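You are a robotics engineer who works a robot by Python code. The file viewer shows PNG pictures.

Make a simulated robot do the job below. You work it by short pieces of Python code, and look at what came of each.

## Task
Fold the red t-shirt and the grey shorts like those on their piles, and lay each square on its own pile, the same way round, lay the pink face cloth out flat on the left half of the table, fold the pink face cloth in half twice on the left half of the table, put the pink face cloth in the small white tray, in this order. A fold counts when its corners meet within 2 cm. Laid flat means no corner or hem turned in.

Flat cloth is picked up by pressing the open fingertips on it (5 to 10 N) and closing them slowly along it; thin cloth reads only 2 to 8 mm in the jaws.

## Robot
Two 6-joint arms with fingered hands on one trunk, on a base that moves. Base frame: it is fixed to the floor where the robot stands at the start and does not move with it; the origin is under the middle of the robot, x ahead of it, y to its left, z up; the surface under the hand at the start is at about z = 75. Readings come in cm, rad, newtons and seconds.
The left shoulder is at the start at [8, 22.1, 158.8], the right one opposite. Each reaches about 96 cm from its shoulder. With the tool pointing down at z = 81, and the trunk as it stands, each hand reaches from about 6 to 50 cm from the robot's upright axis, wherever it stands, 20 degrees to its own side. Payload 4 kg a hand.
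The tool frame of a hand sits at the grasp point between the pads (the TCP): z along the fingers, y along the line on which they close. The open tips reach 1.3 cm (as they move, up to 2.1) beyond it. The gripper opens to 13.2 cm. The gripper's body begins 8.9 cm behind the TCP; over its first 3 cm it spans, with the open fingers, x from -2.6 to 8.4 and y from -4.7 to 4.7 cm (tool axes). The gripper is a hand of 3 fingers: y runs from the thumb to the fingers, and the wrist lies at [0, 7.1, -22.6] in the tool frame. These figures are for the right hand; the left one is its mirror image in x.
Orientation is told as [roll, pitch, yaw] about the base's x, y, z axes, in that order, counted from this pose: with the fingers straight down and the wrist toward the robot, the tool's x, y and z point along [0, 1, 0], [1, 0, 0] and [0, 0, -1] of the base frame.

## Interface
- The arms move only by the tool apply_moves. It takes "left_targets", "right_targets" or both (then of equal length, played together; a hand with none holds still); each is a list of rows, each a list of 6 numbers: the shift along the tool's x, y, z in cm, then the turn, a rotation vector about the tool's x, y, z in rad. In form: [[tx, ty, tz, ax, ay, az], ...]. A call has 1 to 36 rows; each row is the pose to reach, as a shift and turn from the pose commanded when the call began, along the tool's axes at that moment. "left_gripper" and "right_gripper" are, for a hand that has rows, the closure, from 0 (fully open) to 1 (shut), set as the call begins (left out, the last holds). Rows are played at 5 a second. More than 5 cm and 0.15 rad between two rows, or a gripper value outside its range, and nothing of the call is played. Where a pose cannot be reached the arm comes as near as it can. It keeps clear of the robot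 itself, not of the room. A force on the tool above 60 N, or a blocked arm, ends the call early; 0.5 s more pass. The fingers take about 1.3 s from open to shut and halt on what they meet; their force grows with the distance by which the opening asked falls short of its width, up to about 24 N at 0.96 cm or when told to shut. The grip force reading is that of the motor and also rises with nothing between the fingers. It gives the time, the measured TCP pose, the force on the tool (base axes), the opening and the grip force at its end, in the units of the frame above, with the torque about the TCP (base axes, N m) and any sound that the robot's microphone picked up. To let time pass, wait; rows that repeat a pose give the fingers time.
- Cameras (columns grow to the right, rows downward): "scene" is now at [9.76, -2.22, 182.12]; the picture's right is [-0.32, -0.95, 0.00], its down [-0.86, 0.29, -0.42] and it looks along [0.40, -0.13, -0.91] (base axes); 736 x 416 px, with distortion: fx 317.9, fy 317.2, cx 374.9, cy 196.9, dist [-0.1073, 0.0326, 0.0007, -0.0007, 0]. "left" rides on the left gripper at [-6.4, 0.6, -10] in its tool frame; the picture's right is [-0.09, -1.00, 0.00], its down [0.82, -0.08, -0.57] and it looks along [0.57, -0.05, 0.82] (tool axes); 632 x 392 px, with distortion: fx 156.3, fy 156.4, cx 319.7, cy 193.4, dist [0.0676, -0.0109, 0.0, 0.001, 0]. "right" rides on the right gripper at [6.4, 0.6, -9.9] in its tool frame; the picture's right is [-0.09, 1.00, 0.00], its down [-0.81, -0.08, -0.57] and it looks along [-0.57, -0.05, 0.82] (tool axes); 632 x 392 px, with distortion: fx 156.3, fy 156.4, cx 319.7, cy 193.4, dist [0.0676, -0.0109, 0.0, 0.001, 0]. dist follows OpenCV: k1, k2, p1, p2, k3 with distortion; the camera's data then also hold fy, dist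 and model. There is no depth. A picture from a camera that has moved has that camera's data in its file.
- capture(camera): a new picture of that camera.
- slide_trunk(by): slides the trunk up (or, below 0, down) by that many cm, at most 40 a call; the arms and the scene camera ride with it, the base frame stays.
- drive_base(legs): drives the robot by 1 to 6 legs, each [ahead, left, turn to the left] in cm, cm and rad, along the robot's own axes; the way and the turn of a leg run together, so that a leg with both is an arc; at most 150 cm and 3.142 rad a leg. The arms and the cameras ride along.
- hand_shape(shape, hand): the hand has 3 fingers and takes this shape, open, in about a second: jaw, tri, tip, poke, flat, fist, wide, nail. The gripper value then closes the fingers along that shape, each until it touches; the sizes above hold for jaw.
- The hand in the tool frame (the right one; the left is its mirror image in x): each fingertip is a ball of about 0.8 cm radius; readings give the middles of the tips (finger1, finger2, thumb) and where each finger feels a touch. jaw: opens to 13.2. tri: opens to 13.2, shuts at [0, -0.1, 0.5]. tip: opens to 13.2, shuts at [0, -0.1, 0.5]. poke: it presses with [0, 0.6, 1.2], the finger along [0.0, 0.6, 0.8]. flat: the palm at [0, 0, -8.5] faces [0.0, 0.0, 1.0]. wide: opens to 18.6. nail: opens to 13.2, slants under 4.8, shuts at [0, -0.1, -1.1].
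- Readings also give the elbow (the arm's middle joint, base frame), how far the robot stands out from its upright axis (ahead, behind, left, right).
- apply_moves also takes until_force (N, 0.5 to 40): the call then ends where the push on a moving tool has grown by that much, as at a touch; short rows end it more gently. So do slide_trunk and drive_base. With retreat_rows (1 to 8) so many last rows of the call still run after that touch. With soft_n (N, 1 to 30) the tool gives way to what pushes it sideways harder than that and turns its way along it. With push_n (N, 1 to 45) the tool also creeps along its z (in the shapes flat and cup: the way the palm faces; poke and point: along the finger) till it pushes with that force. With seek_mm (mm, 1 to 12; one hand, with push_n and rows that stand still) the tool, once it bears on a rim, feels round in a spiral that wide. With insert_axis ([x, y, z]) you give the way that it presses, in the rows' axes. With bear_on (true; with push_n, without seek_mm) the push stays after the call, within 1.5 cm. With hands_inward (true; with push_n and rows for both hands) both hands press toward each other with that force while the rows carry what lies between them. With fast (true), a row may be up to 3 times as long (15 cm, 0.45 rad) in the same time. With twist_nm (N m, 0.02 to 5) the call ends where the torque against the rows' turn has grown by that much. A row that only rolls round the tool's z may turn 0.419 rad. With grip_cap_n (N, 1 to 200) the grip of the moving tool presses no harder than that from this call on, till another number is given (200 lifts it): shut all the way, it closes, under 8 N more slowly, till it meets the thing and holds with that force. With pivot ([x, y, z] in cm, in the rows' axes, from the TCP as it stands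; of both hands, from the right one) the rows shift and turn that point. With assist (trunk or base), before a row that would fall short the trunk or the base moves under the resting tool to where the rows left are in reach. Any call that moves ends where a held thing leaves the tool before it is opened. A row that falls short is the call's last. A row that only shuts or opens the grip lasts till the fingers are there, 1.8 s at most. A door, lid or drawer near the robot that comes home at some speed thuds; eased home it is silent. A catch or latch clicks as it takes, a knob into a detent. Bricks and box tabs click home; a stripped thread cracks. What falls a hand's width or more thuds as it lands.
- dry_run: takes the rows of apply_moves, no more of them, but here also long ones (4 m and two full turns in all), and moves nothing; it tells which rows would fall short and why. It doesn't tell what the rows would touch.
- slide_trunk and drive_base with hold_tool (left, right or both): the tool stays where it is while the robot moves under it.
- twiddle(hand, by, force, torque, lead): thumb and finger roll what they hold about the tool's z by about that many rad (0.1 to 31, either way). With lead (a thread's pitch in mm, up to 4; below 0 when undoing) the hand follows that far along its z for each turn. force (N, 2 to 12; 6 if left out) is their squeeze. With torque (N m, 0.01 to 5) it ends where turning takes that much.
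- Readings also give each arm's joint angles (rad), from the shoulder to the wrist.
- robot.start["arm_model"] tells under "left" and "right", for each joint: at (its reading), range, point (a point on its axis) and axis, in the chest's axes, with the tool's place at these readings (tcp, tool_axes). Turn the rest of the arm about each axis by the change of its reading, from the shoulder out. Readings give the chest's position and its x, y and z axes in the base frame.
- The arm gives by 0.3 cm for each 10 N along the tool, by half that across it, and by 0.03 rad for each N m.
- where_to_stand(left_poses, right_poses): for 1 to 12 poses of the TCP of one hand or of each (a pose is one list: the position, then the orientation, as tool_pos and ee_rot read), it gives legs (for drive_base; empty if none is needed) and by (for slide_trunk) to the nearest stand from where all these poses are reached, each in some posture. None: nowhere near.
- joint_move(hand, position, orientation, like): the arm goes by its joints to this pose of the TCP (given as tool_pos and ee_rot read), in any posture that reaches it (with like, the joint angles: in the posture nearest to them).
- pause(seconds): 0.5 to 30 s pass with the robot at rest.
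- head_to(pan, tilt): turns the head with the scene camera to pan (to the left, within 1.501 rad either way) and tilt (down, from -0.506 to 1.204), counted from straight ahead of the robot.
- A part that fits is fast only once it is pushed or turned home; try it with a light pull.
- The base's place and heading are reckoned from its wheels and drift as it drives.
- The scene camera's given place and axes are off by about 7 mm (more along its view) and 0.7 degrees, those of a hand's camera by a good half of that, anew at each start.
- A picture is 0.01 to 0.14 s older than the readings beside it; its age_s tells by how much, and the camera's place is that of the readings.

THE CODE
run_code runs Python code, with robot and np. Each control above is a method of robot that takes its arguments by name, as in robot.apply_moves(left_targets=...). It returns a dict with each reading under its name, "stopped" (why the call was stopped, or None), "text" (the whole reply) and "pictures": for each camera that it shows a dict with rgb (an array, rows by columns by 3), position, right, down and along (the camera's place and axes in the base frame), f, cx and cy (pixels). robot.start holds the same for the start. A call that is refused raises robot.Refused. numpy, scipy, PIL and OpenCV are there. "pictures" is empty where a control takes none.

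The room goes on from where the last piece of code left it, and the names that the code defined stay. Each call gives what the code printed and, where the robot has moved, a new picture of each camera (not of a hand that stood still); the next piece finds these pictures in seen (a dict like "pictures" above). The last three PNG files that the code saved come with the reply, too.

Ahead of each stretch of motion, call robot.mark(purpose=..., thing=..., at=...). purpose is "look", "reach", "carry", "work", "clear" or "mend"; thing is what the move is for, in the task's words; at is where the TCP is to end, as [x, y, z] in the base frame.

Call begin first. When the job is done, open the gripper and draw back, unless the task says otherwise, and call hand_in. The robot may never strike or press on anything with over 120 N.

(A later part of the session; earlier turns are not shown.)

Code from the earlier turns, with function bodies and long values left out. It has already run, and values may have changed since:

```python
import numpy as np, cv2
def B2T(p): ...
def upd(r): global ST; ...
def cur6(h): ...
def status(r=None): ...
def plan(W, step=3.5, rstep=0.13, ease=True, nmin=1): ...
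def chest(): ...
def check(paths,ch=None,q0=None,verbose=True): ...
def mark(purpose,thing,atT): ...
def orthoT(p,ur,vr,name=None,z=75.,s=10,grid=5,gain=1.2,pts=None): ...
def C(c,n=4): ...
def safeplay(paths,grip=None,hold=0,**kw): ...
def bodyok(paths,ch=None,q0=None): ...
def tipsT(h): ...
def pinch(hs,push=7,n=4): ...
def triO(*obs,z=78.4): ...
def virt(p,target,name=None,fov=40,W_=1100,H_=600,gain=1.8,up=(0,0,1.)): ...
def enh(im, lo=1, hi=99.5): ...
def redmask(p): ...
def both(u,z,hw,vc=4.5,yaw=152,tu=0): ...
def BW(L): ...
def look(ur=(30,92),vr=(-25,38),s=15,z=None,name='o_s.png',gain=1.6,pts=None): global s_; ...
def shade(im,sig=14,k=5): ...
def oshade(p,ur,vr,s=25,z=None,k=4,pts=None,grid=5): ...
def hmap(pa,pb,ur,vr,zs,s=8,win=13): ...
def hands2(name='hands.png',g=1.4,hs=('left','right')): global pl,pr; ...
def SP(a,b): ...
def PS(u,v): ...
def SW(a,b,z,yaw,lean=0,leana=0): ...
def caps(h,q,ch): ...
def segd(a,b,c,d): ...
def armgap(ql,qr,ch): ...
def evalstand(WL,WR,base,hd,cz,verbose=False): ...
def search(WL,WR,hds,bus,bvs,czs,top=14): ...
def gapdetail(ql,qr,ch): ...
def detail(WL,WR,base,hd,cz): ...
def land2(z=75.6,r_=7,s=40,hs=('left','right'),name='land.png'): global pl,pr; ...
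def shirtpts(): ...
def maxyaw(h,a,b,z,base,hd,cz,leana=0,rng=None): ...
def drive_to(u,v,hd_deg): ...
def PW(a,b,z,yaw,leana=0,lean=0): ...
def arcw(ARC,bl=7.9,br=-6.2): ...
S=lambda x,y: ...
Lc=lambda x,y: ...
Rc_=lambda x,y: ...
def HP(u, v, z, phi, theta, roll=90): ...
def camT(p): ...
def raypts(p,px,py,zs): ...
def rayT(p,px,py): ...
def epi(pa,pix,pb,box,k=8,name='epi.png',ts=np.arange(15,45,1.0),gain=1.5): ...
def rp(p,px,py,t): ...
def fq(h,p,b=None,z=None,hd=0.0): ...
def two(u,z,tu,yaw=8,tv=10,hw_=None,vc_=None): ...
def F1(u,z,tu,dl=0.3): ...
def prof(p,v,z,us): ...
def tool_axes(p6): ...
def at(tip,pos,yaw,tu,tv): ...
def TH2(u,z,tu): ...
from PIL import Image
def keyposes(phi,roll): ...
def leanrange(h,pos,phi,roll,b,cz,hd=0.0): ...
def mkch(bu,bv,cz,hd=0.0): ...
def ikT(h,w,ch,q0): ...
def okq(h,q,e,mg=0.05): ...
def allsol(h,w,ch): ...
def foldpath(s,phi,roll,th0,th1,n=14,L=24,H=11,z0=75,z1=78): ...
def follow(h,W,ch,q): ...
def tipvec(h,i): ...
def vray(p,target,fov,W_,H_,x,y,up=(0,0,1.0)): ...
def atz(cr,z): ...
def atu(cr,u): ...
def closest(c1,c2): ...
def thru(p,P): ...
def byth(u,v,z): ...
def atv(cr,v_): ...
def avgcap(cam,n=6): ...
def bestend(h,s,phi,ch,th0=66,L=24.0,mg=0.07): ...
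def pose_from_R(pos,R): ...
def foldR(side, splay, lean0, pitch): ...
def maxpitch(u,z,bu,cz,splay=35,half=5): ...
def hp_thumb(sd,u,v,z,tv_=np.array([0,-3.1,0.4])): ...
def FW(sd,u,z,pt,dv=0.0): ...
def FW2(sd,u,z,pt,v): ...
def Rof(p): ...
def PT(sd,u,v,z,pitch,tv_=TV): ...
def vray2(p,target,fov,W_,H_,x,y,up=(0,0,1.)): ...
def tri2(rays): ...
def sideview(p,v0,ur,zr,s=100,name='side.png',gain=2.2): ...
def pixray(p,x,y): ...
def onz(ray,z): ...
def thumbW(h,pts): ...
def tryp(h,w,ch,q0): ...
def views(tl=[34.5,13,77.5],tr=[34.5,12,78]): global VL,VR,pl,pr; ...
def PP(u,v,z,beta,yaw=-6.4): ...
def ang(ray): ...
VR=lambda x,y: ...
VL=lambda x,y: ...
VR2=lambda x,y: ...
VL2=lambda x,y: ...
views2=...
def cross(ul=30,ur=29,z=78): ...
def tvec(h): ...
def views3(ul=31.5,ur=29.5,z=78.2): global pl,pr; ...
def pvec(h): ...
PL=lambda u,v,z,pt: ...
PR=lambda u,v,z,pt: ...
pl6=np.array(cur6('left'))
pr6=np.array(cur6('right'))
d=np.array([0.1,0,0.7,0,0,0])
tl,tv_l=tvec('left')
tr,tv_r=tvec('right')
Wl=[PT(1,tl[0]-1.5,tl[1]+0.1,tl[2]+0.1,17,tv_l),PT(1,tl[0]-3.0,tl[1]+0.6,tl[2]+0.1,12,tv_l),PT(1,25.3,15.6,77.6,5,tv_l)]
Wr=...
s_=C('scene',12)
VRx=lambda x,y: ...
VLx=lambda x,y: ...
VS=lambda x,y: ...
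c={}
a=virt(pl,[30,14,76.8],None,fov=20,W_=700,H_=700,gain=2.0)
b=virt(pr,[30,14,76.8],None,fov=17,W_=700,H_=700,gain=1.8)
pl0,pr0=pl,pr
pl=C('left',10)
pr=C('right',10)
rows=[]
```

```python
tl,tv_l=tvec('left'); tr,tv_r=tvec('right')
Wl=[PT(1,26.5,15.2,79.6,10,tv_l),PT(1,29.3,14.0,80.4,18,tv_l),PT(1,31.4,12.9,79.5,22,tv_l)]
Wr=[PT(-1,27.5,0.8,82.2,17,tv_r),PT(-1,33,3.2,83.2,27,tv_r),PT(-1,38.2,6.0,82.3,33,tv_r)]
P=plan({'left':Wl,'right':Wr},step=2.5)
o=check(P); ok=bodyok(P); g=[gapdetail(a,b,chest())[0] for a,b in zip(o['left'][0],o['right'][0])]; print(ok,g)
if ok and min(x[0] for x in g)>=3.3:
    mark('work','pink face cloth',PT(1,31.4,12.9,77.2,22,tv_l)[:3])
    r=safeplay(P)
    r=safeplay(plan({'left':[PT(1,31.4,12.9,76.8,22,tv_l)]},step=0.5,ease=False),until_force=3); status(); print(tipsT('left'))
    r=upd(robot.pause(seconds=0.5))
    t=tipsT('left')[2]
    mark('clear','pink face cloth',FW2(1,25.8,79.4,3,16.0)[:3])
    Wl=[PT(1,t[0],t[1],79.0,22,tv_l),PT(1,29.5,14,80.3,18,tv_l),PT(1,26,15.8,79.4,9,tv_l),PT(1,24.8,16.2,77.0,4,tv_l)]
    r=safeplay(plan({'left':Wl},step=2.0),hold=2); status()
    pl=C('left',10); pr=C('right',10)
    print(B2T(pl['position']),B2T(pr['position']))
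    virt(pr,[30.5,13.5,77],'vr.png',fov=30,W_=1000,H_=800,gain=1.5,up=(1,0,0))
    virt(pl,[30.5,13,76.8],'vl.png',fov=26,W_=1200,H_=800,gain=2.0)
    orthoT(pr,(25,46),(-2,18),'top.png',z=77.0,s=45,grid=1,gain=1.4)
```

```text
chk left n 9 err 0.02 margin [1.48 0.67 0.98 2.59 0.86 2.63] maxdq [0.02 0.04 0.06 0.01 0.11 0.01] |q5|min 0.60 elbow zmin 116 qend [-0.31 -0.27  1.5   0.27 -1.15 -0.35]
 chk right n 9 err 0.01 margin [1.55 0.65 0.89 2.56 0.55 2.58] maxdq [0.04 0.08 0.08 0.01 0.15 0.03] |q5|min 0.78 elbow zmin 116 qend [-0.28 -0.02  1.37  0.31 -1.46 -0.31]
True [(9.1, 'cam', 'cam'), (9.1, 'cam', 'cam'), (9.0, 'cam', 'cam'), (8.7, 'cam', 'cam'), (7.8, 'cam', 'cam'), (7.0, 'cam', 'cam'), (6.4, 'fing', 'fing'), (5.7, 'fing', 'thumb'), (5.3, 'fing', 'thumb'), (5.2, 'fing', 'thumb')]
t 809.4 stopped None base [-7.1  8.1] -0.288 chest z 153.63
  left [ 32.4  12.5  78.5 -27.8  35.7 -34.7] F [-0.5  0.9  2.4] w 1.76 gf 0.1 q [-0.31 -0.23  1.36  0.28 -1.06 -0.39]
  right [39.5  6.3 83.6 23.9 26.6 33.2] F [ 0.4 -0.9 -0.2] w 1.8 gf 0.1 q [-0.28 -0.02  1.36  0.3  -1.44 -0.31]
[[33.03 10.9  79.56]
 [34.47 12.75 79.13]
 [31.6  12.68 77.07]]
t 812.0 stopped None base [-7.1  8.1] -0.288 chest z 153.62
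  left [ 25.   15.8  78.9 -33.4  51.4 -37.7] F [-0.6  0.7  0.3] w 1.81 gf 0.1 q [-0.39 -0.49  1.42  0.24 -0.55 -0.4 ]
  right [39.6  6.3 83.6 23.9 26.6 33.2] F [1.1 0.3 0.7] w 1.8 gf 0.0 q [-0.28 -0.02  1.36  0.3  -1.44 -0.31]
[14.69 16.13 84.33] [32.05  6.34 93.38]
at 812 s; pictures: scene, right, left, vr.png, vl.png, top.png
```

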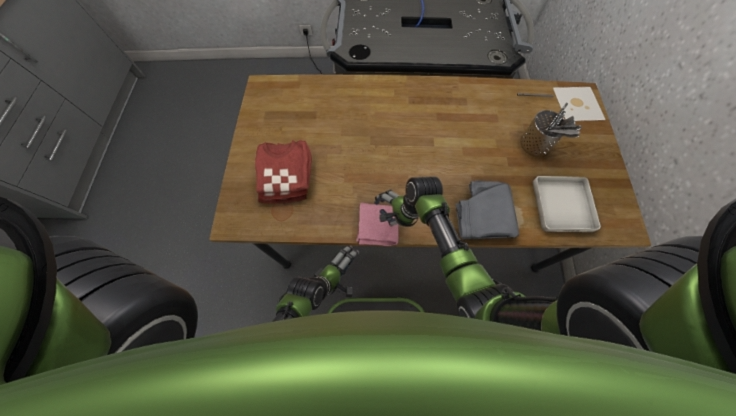

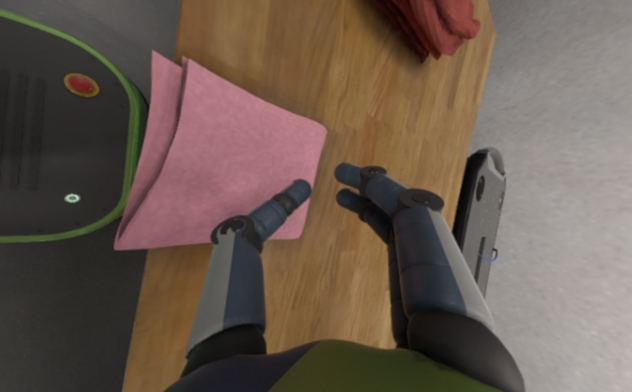

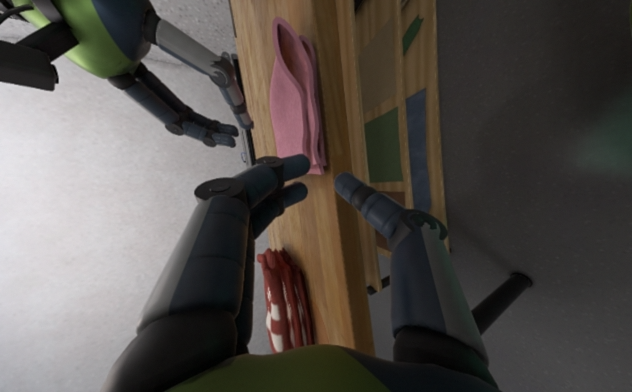

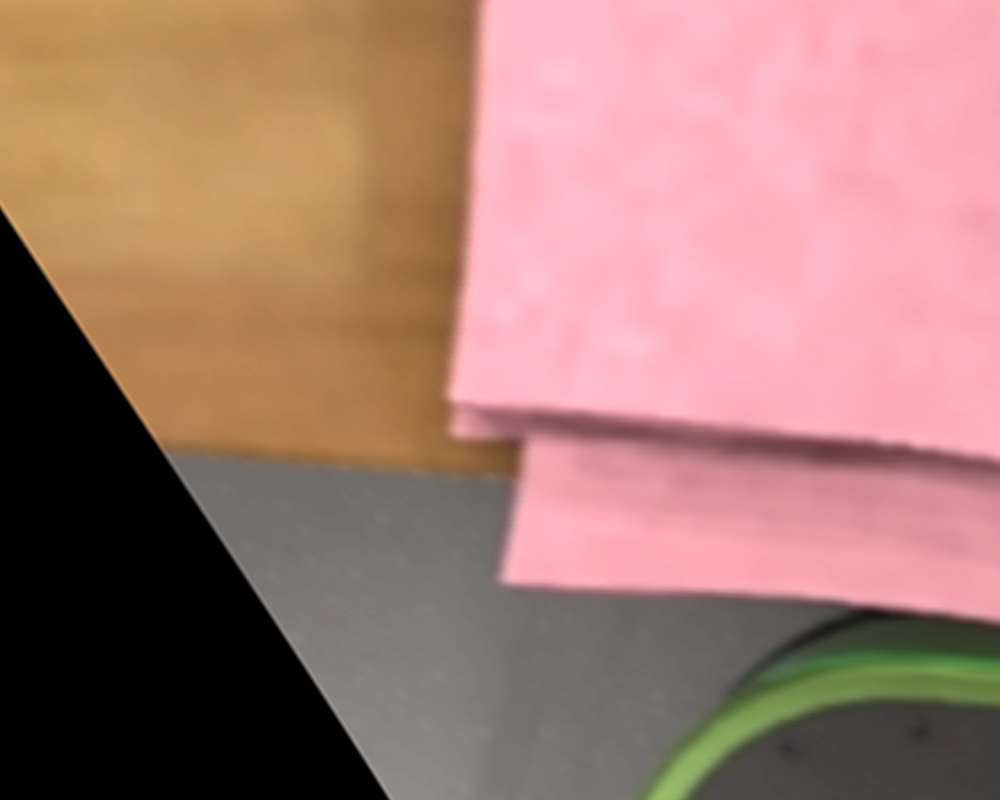

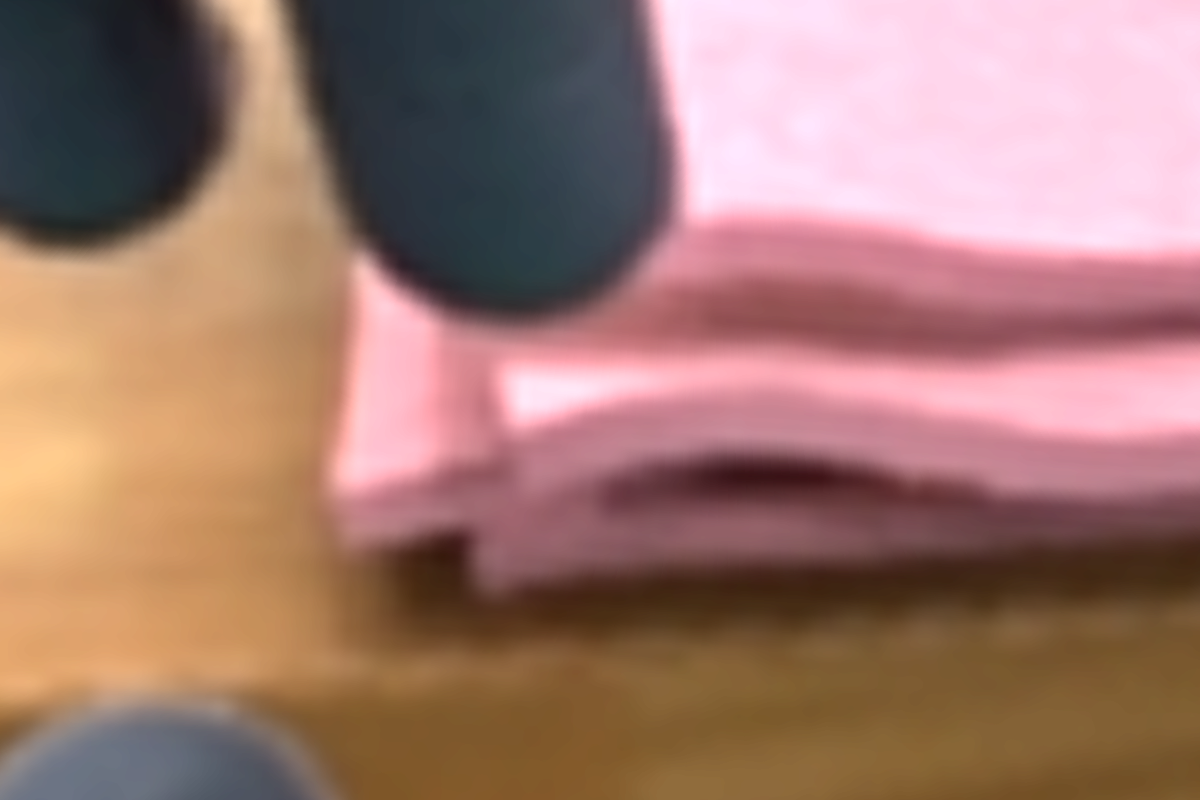

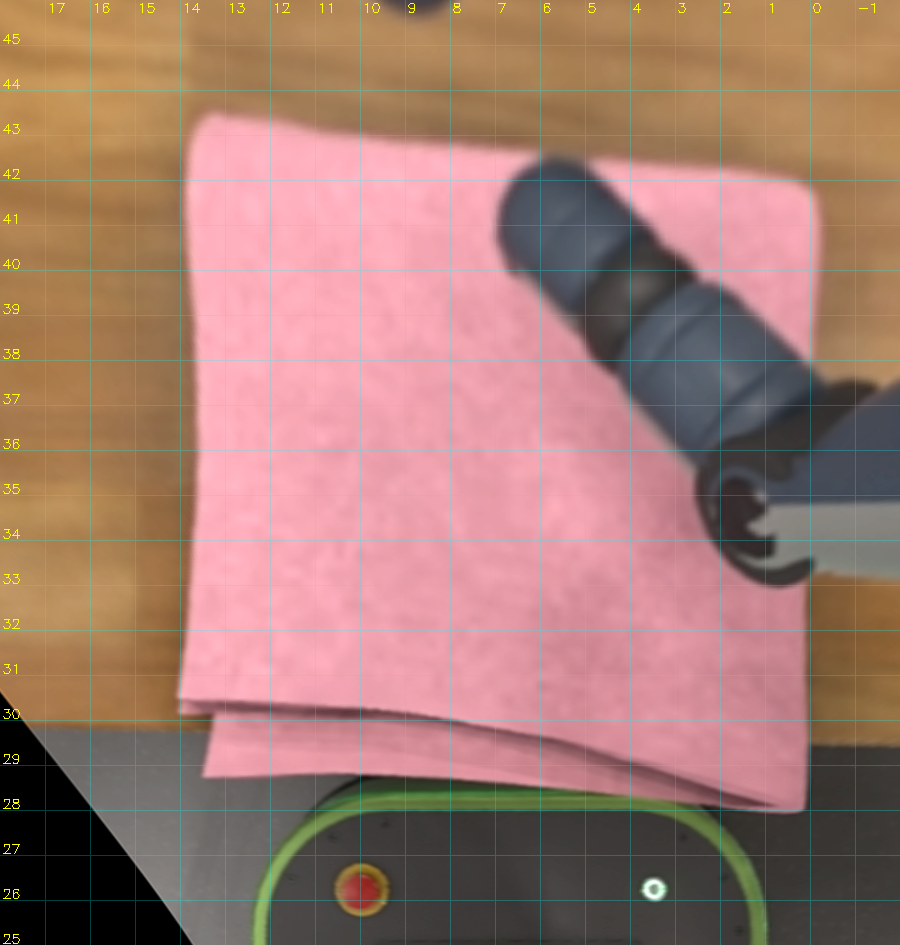

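```python
VR=lambda x,y: vray2(pr,[30.5,13.5,77],30,1000,800,x,y,(1,0,0))
VL=lambda x,y: vray2(pl,[30.5,13,76.8],26,1200,800,x,y)
c2=tri2([VR(498,583),VL(512,455)]); c3=tri2([VR(450,437),VL(335,515)])
print('L2',c2,'L3',c3)
print('L1',[onz(VR(447,400),z) for z in (77.3,77.6,77.9)])
print('L1 hem v~11.5',tri2([VR(720,425),VL(760,245)]))
print('L4',onz(VL(480,597),75.19),'edge',onz(VL(480,655),75.19),onz(VR(400,468),75.19))
```

```text
L2 (array([28.81, 13.67, 77.18]), [0.22, 0.22]) L3 (array([30.08, 14.66, 76.19]), [0.24, 0.24])
L1 [array([30.51, 13.92, 77.3 ]), array([30.54, 13.78, 77.6 ]), array([30.57, 13.64, 77.9 ])]
L1 hem v~11.5 (array([30.54, 11.49, 77.68]), [0.4, 0.4])
L4 [30.78 13.82 75.19] edge [29.98 13.94 75.19] [29.54 15.49 75.19]
at 812 s; pictures: none, as the robot has not moved
```

```python
tr,tv_r=tvec('right')
mark('reach','pink face cloth',PT(-1,34.3,8.0,77.3,33,tv_r)[:3])
r=safeplay(plan({'right':[PT(-1,37.7,7.8,79.3,33,tv_r)]},step=1.5))
r=safeplay(plan({'right':[PT(-1,37.6,8.0,76.9,33,tv_r)]},step=0.6,ease=False),until_force=1.8)
print(tipsT('right')[2])
p0=np.array(cur6('right')); t=tipsT('right')[2]
a=p0.copy(); a[0]-=3.3; a[2]+=min(0,77.25-t[2])
r=safeplay(plan({'right':[list(a)]},step=0.7)); status(); print(tipsT('right')[2])
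pr=C('right',10); pl=C('left',10)
virt(pl,[28,9,76.3],'vl.png',fov=66,W_=1400,H_=700,gain=2.0)
orthoT(pr,(22,43),(-2,18),'top.png',z=76.0,s=45,grid=1,gain=1.4)
```

```text
STOPPED stopped in row 5 (right hand): the force on the tool changed by as much as was asked; the commanded pose now lies on the row's line, as far along as the tool got
[37.73  7.97 77.14]
t 817.1 stopped None base [-7.1  8.1] -0.288 chest z 153.63
  left [ 25.   15.8  78.9 -33.4  51.4 -37.7] F [0.1 0.9 0.6] w 1.81 gf 0.1 q [-0.39 -0.49  1.42  0.24 -0.55 -0.4 ]
  right [35.5  8.3 78.5 24.2 26.5 33.3] F [1.  0.2 3.3] w 1.89 gf 0.0 q [-0.37 -0.04  1.22  0.32 -1.26 -0.28]
[34.26  8.02 77.09]
at 817 s; pictures: scene, right, vl.png, top.png
```

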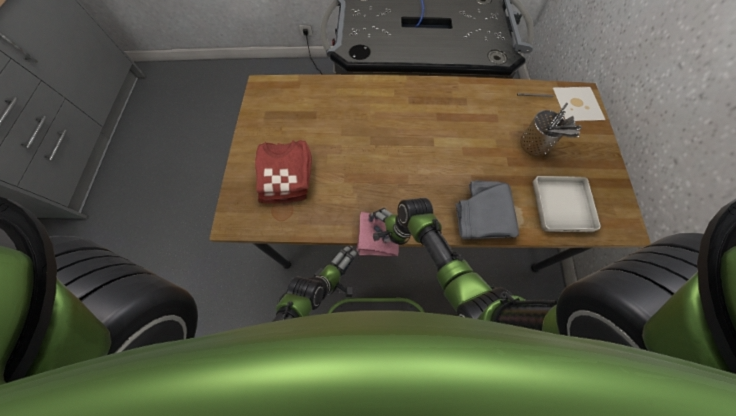

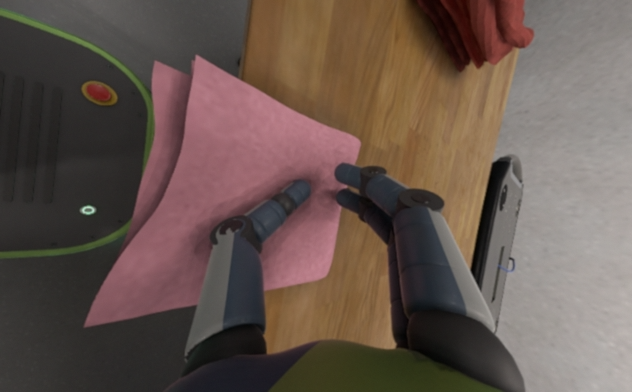

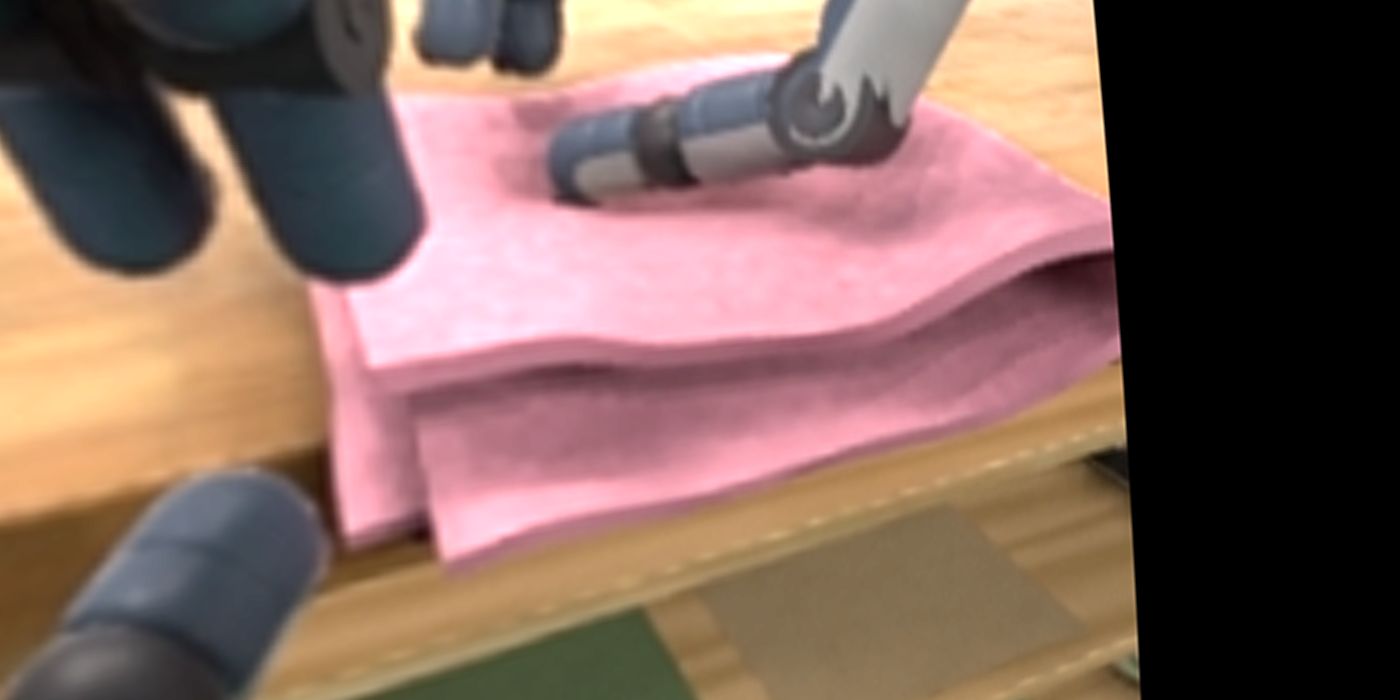

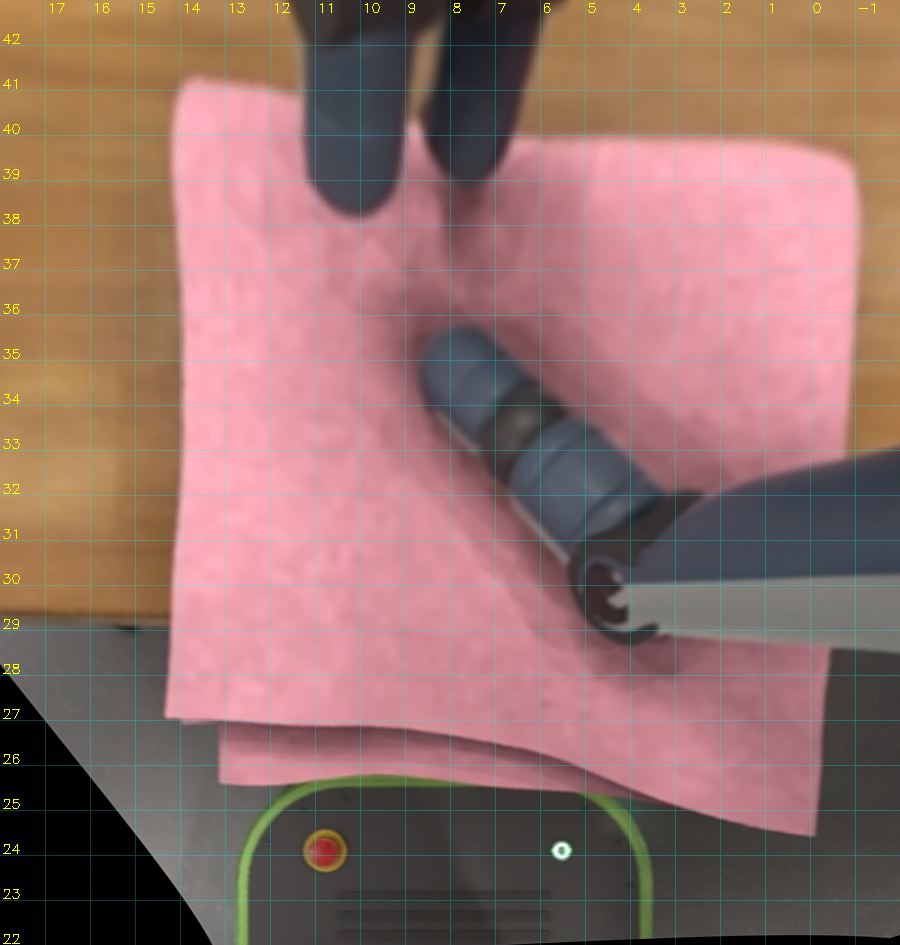

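```python
T55=np.array([0,-3.85,0.5])
p0=np.array(cur6('right'))
mark('reach','pink face cloth',PT(-1,27.85,2.2,73.8,10,T55)[:3])
r=safeplay(plan({'right':[list(p0+[0,0,1.5,0,0,0]),list(p0+[-0.8,-0.5,5.0,0,0,0])]},step=1.8))
Wr=[PT(-1,27.5,3.5,82.3,22,T55),PT(-1,22.6,-0.3,79.5,12,T55),PT(-1,23.2,-0.5,74.4,8,T55),PT(-1,27.8,2.1,73.7,9,T55)]
Wl=[PT(1,23.8,16.5,75,5,T55),PT(1,24.0,16.4,73.8,6,T55),PT(1,25.2,15.3,73.2,8,T55),PT(1,28.25,12.6,73.3,9,T55)]
P=plan({'left':Wl,'right':Wr},step=2.8)
o=check(P); ok=bodyok(P); g=[gapdetail(a,b,chest())[0] for a,b in zip(o['left'][0],o['right'][0])]; print(ok,g)
if ok and min(x[0] for x in g)>=3.3:
    r=safeplay(P,grip={'right':0.55,'left':0.55}); status(); print(tipsT('left')); print(tipsT('right'))
    views2(28,76)
```

```text
chk left n 11 err 0.01 margin [1.4  0.66 1.13 2.6  1.34 2.6 ] maxdq [0.03 0.05 0.03 0.02 0.03 0.05] |q5|min 0.55 elbow zmin 117 qend [-0.47 -0.32  1.3   0.21 -0.67 -0.27]
 chk right n 11 err 0.01 margin [1.5  0.59 0.83 2.56 0.6  2.51] maxdq [0.03 0.1  0.13 0.02 0.15 0.06] |q5|min 0.64 elbow zmin 116 qend [-0.37 -0.36  1.34  0.26 -0.69 -0.4 ]
True [(8.9, 'fing', 'thumb'), (9.0, 'fing', 'thumb'), (9.2, 'fing', 'thumb'), (9.9, 'fing', 'thumb'), (10.5, 'fing', 'fing'), (11.3, 'cam', 'cam'), (11.4, 'cam', 'cam'), (10.3, 'cam', 'cam'), (9.1, 'cam', 'cam'), (6.5, 'cam', 'cam'), (4.6, 'cam', 'cam'), (3.8, 'cam', 'cam')]
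t 821.2 stopped None base [-7.1  8.1] -0.288 chest z 153.63
  left [ 29.7  11.9  76.9 -31.7  47.5 -36.5] F [ 0.2 -0.1 -0.2] w 5.87 gf 0.1 q [-0.47 -0.31  1.28  0.21 -0.65 -0.27]
  right [29.1  2.6 77.2 31.8 47.1 36.8] F [ 0.2 -0.1 -0.5] w 5.89 gf 0.1 q [-0.37 -0.35  1.32  0.27 -0.68 -0.41]
[[31.03  9.84 79.93]
 [32.34 11.71 79.67]
 [28.13 12.47 73.36]]
[[30.6   4.66 80.34]
 [31.84  2.73 79.92]
 [27.62  1.97 73.69]]
at 821 s; pictures: scene, right, left, vl.png, vr.png
```

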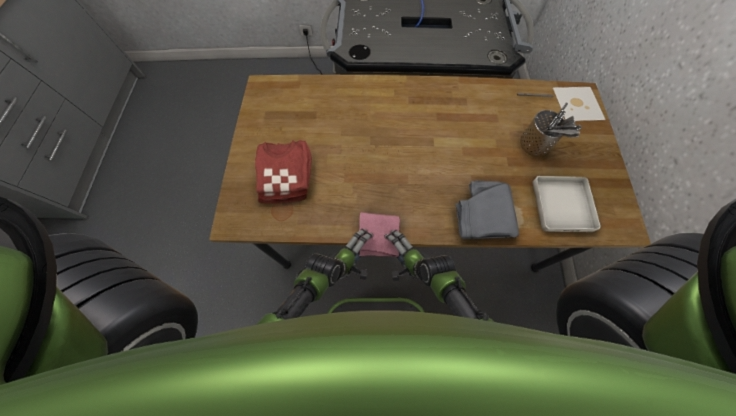

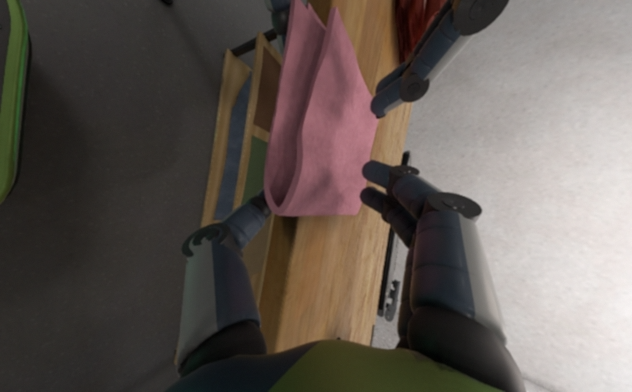

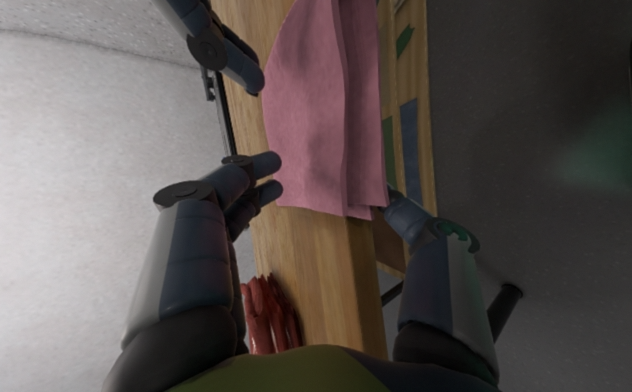

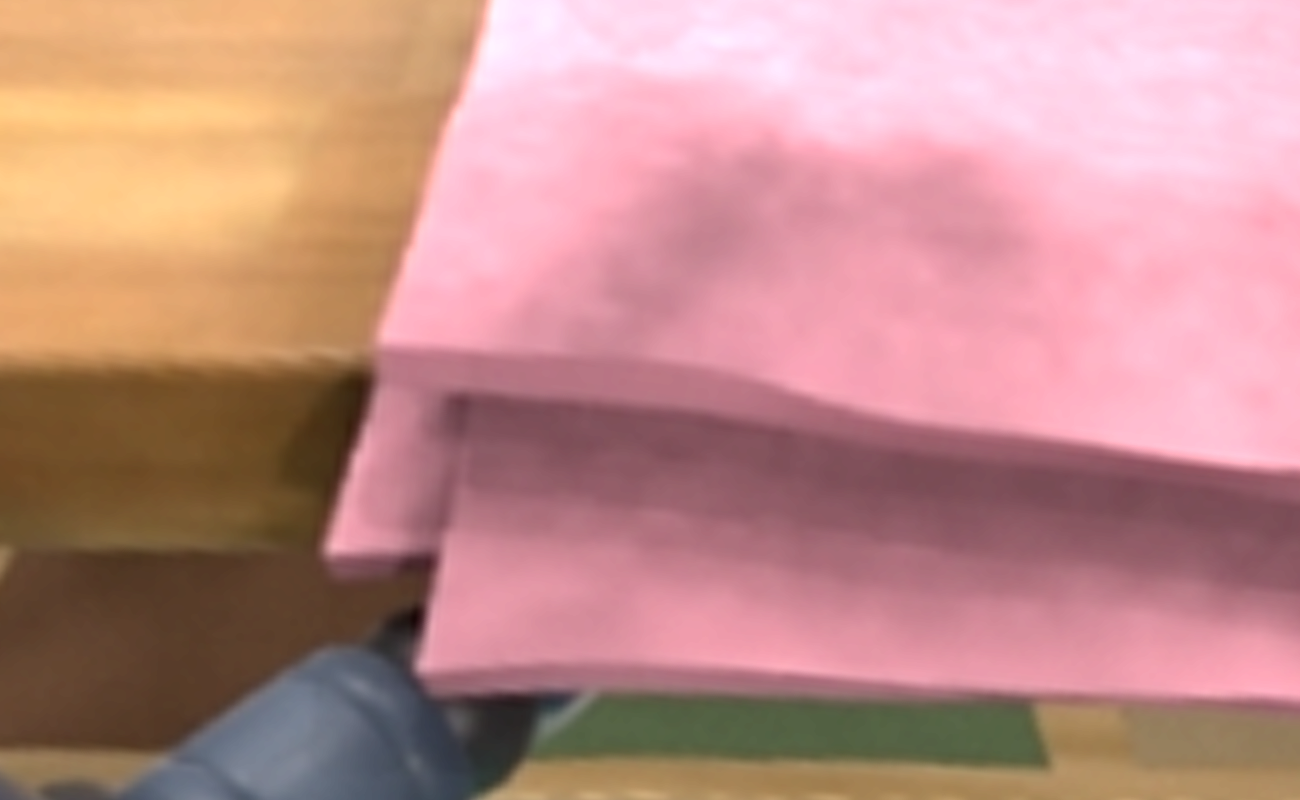

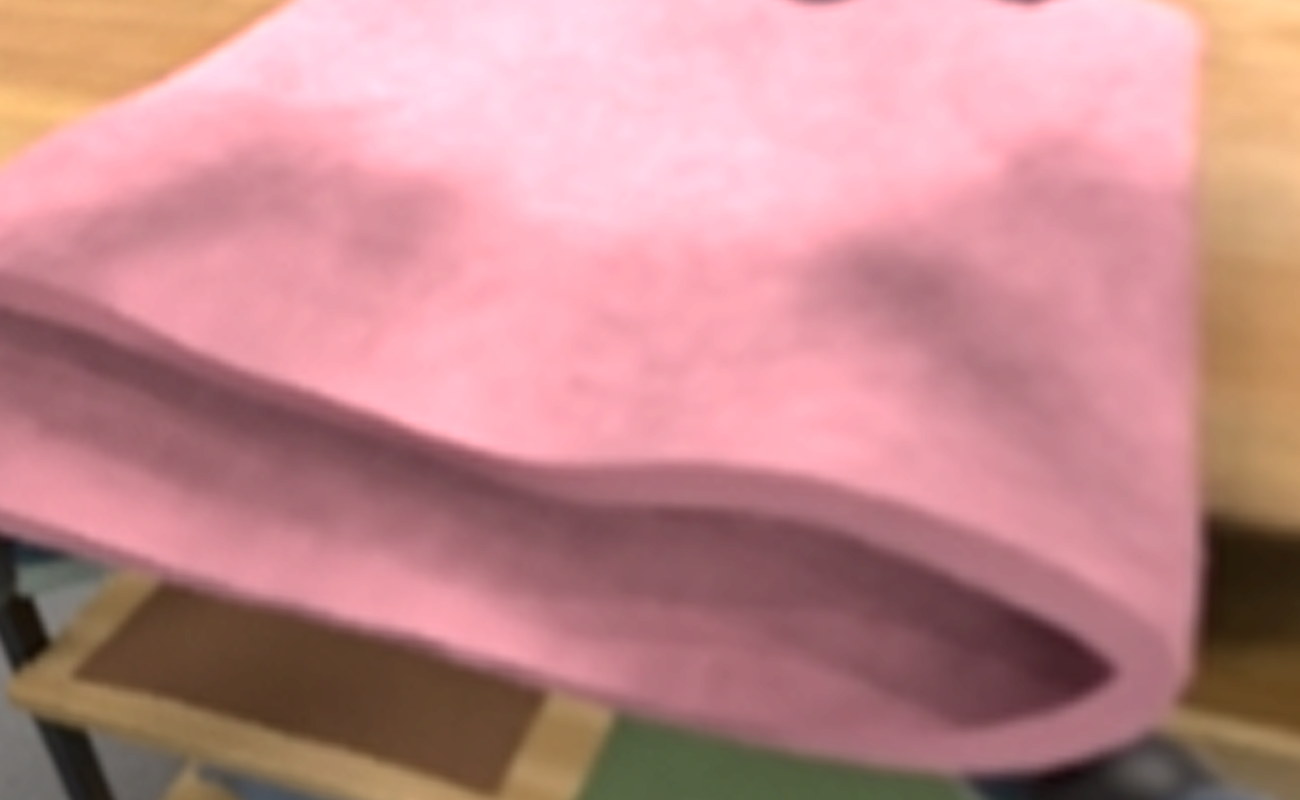

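```python
tl,tv_l=tvec('left'); tr,tv_r=tvec('right')
Wl=[PT(1,28.3,12.45,74.9,15,tv_l),PT(1,28.5,12.45,76.2,22,tv_l),PT(1,29.15,12.45,76.9,29,tv_l)]
Wr=[PT(-1,27.85,2.1,75.0,15,tv_r),PT(-1,28.05,2.2,76.25,22,tv_r),PT(-1,28.7,2.3,77.0,29,tv_r)]
P=plan({'left':Wl,'right':Wr},step=0.8,rstep=0.07)
o=check(P); ok=bodyok(P); g=[gapdetail(a,b,chest())[0][0] for a,b in zip(o['left'][0],o['right'][0])]; print(ok,g)
if ok and min(g)>=3.3:
    mark('reach','pink face cloth',Wl[-1][:3])
    r=safeplay(P); status(); print(tipsT('left')); print(tipsT('right'))
    views3(28.5,28,78)
```

```text
chk left n 7 err 0.01 margin [1.41 0.83 1.13 2.56 0.76 2.67] maxdq [0.03 0.03 0.04 0.02 0.12 0.02] |q5|min 0.65 elbow zmin 116 qend [-0.31 -0.21  1.42  0.3  -1.25 -0.33]
 chk right n 7 err 0.02 margin [1.51 0.8  1.11 2.56 0.74 2.59] maxdq [0.02 0.03 0.04 0.01 0.12 0.01] |q5|min 0.68 elbow zmin 116 qend [-0.26 -0.24  1.45  0.3  -1.26 -0.39]
True [3.7, 3.8, 3.7, 3.6, 3.5, 3.5, 3.5, 3.4]
t 823.2 stopped None base [-7.1  8.1] -0.288 chest z 153.63
  left [ 32.   12.   79.6 -25.   29.7 -33.5] F [ 0.3 -0.9 -1.3] w 5.91 gf 0.1 q [-0.31 -0.21  1.41  0.3  -1.24 -0.34]
  right [31.3  2.9 79.9 25.  30.2 33.1] F [0.2 0.1 0. ] w 5.88 gf 0.2 q [-0.26 -0.24  1.44  0.29 -1.25 -0.37]
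[[34.28  9.96 81.98]
 [35.41 11.83 81.28]
 [29.26 12.58 76.85]]
[[33.81  4.99 82.36]
 [34.81  3.04 81.57]
 [28.74  2.27 77.13]]
at 823 s; pictures: scene, right, left, four.png
```

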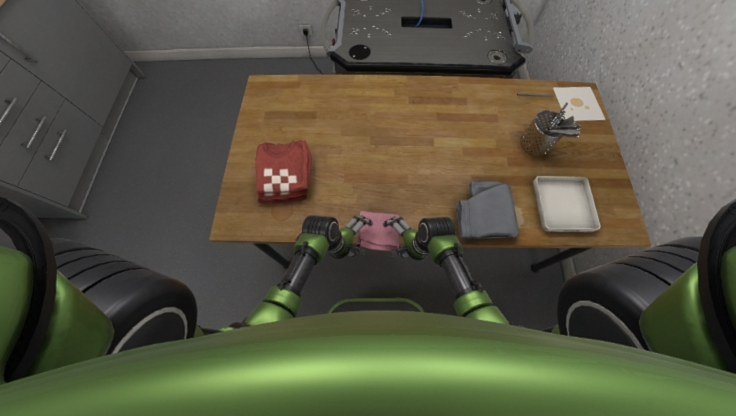

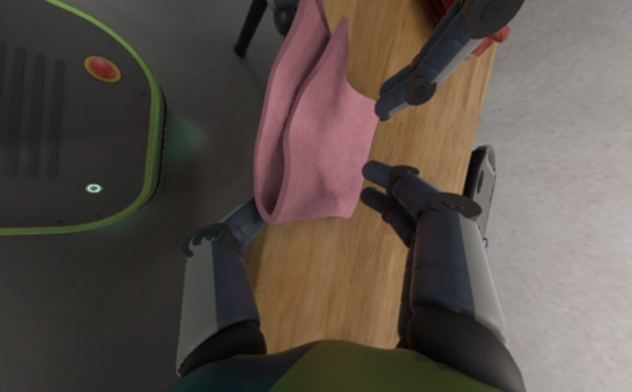

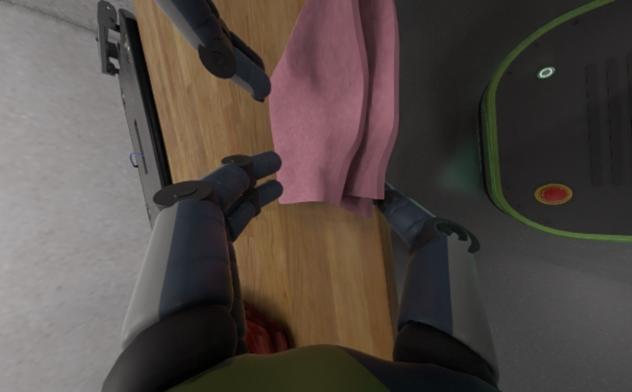

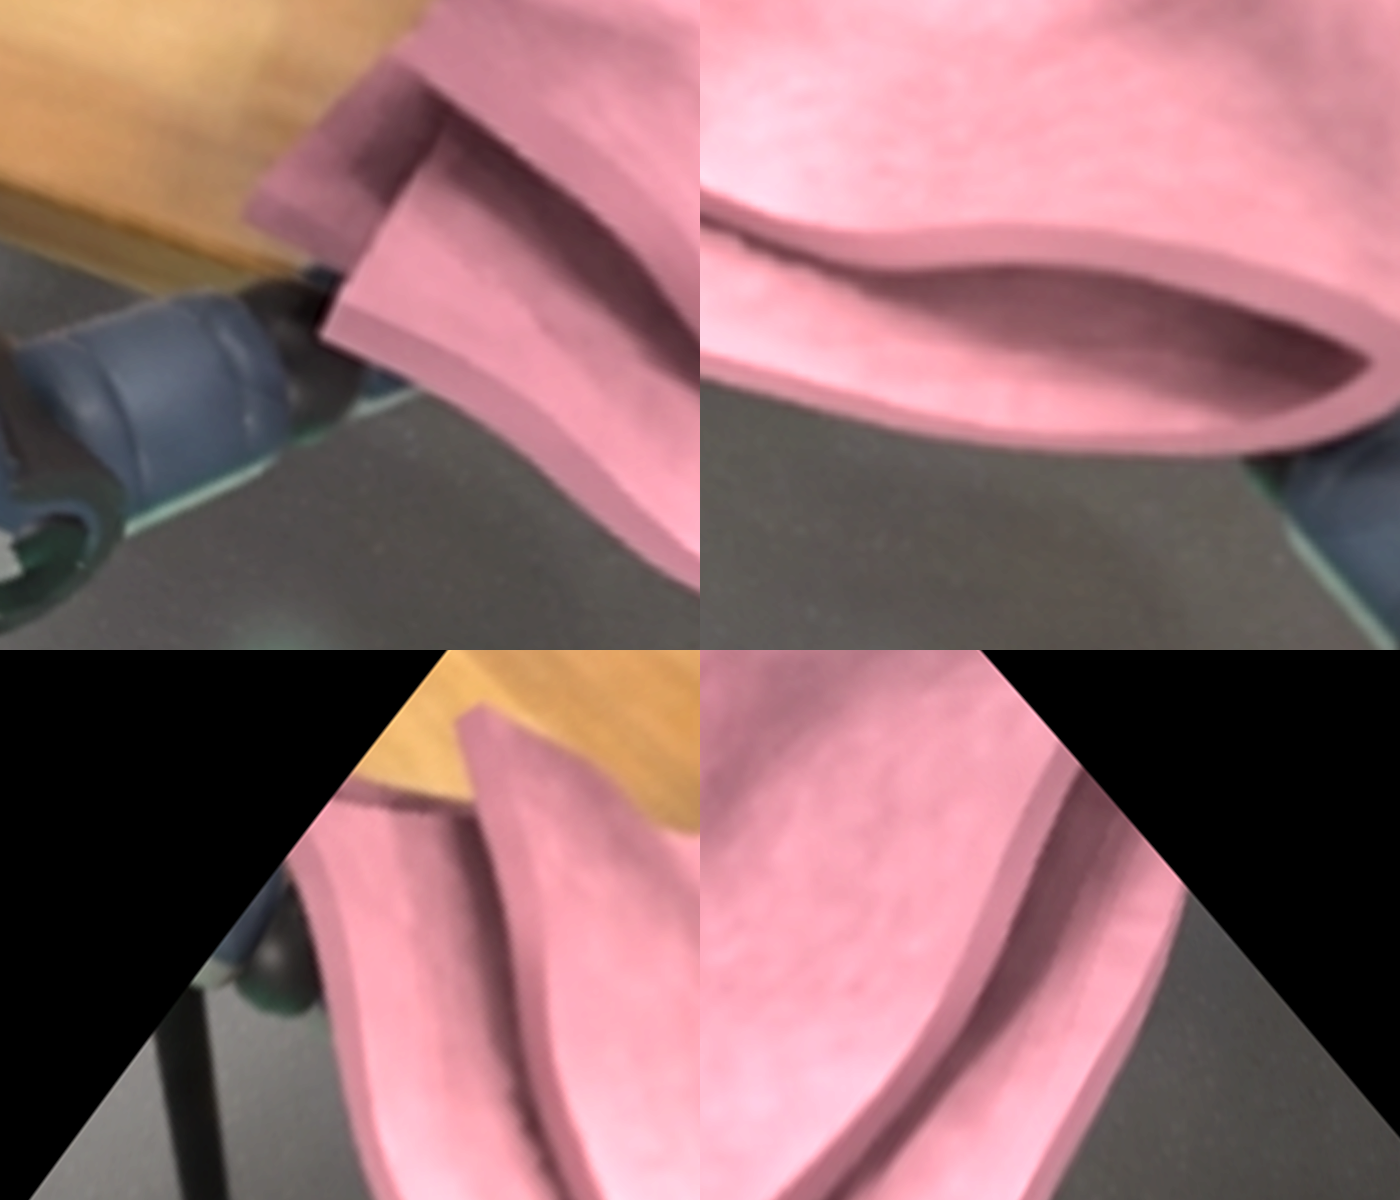

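```python
rows=[[0,-0.4*i,0.04*i,0,0,0] for i in (1,2,3)]
r=upd(robot.apply_moves(left_targets=rows,right_targets=rows,left_gripper=0.73,right_gripper=0.73,grip_cap_n=7.5))
print(tipsT('left')[2],tipsT('right')[2])
rows=[[0,-0.25*i,0.02*i,0,0,0] for i in (1,2,3)]+[[0,-0.75,0.06,0,0,0]]
r=upd(robot.apply_moves(left_targets=rows,right_targets=rows,left_gripper=1.0,right_gripper=1.0,grip_cap_n=7.5))
status(); print(tipsT('left')); print(tipsT('right'))
pl=C('left',6); pr=C('right',6)
virt(pl,[30,11,78.5],'vl.png',fov=70,W_=1200,H_=900,gain=1.8); virt(pr,[29.5,4,78.5],'vr.png',fov=70,W_=1200,H_=900,gain=1.8)
```

```text
[29.52 12.62 76.79] [28.97  2.43 77.  ]
t 826.1 stopped None base [-7.1  8.1] -0.288 chest z 153.63
  left [ 30.5  12.2  78.2 -25.1  29.8 -33.5] F [-0.   0.1 -0.3] w 0.47 gf 0.0 q [-0.31 -0.22  1.37  0.31 -1.19 -0.35]
  right [30.   2.6 78.3 25.  30.2 33.1] F [1.1 0.2 0.2] w 1.7 gf 7.4 q [-0.27 -0.25  1.4   0.3  -1.2  -0.39]
[[31.22 10.57 78.94]
 [32.43 12.54 78.33]
 [29.71 12.17 76.9 ]]
[[30.58  4.11 79.21]
 [31.84  2.11 78.6 ]
 [29.02  2.38 77.23]]
at 827 s; pictures: scene, right, left, vl.png, vr.png
```

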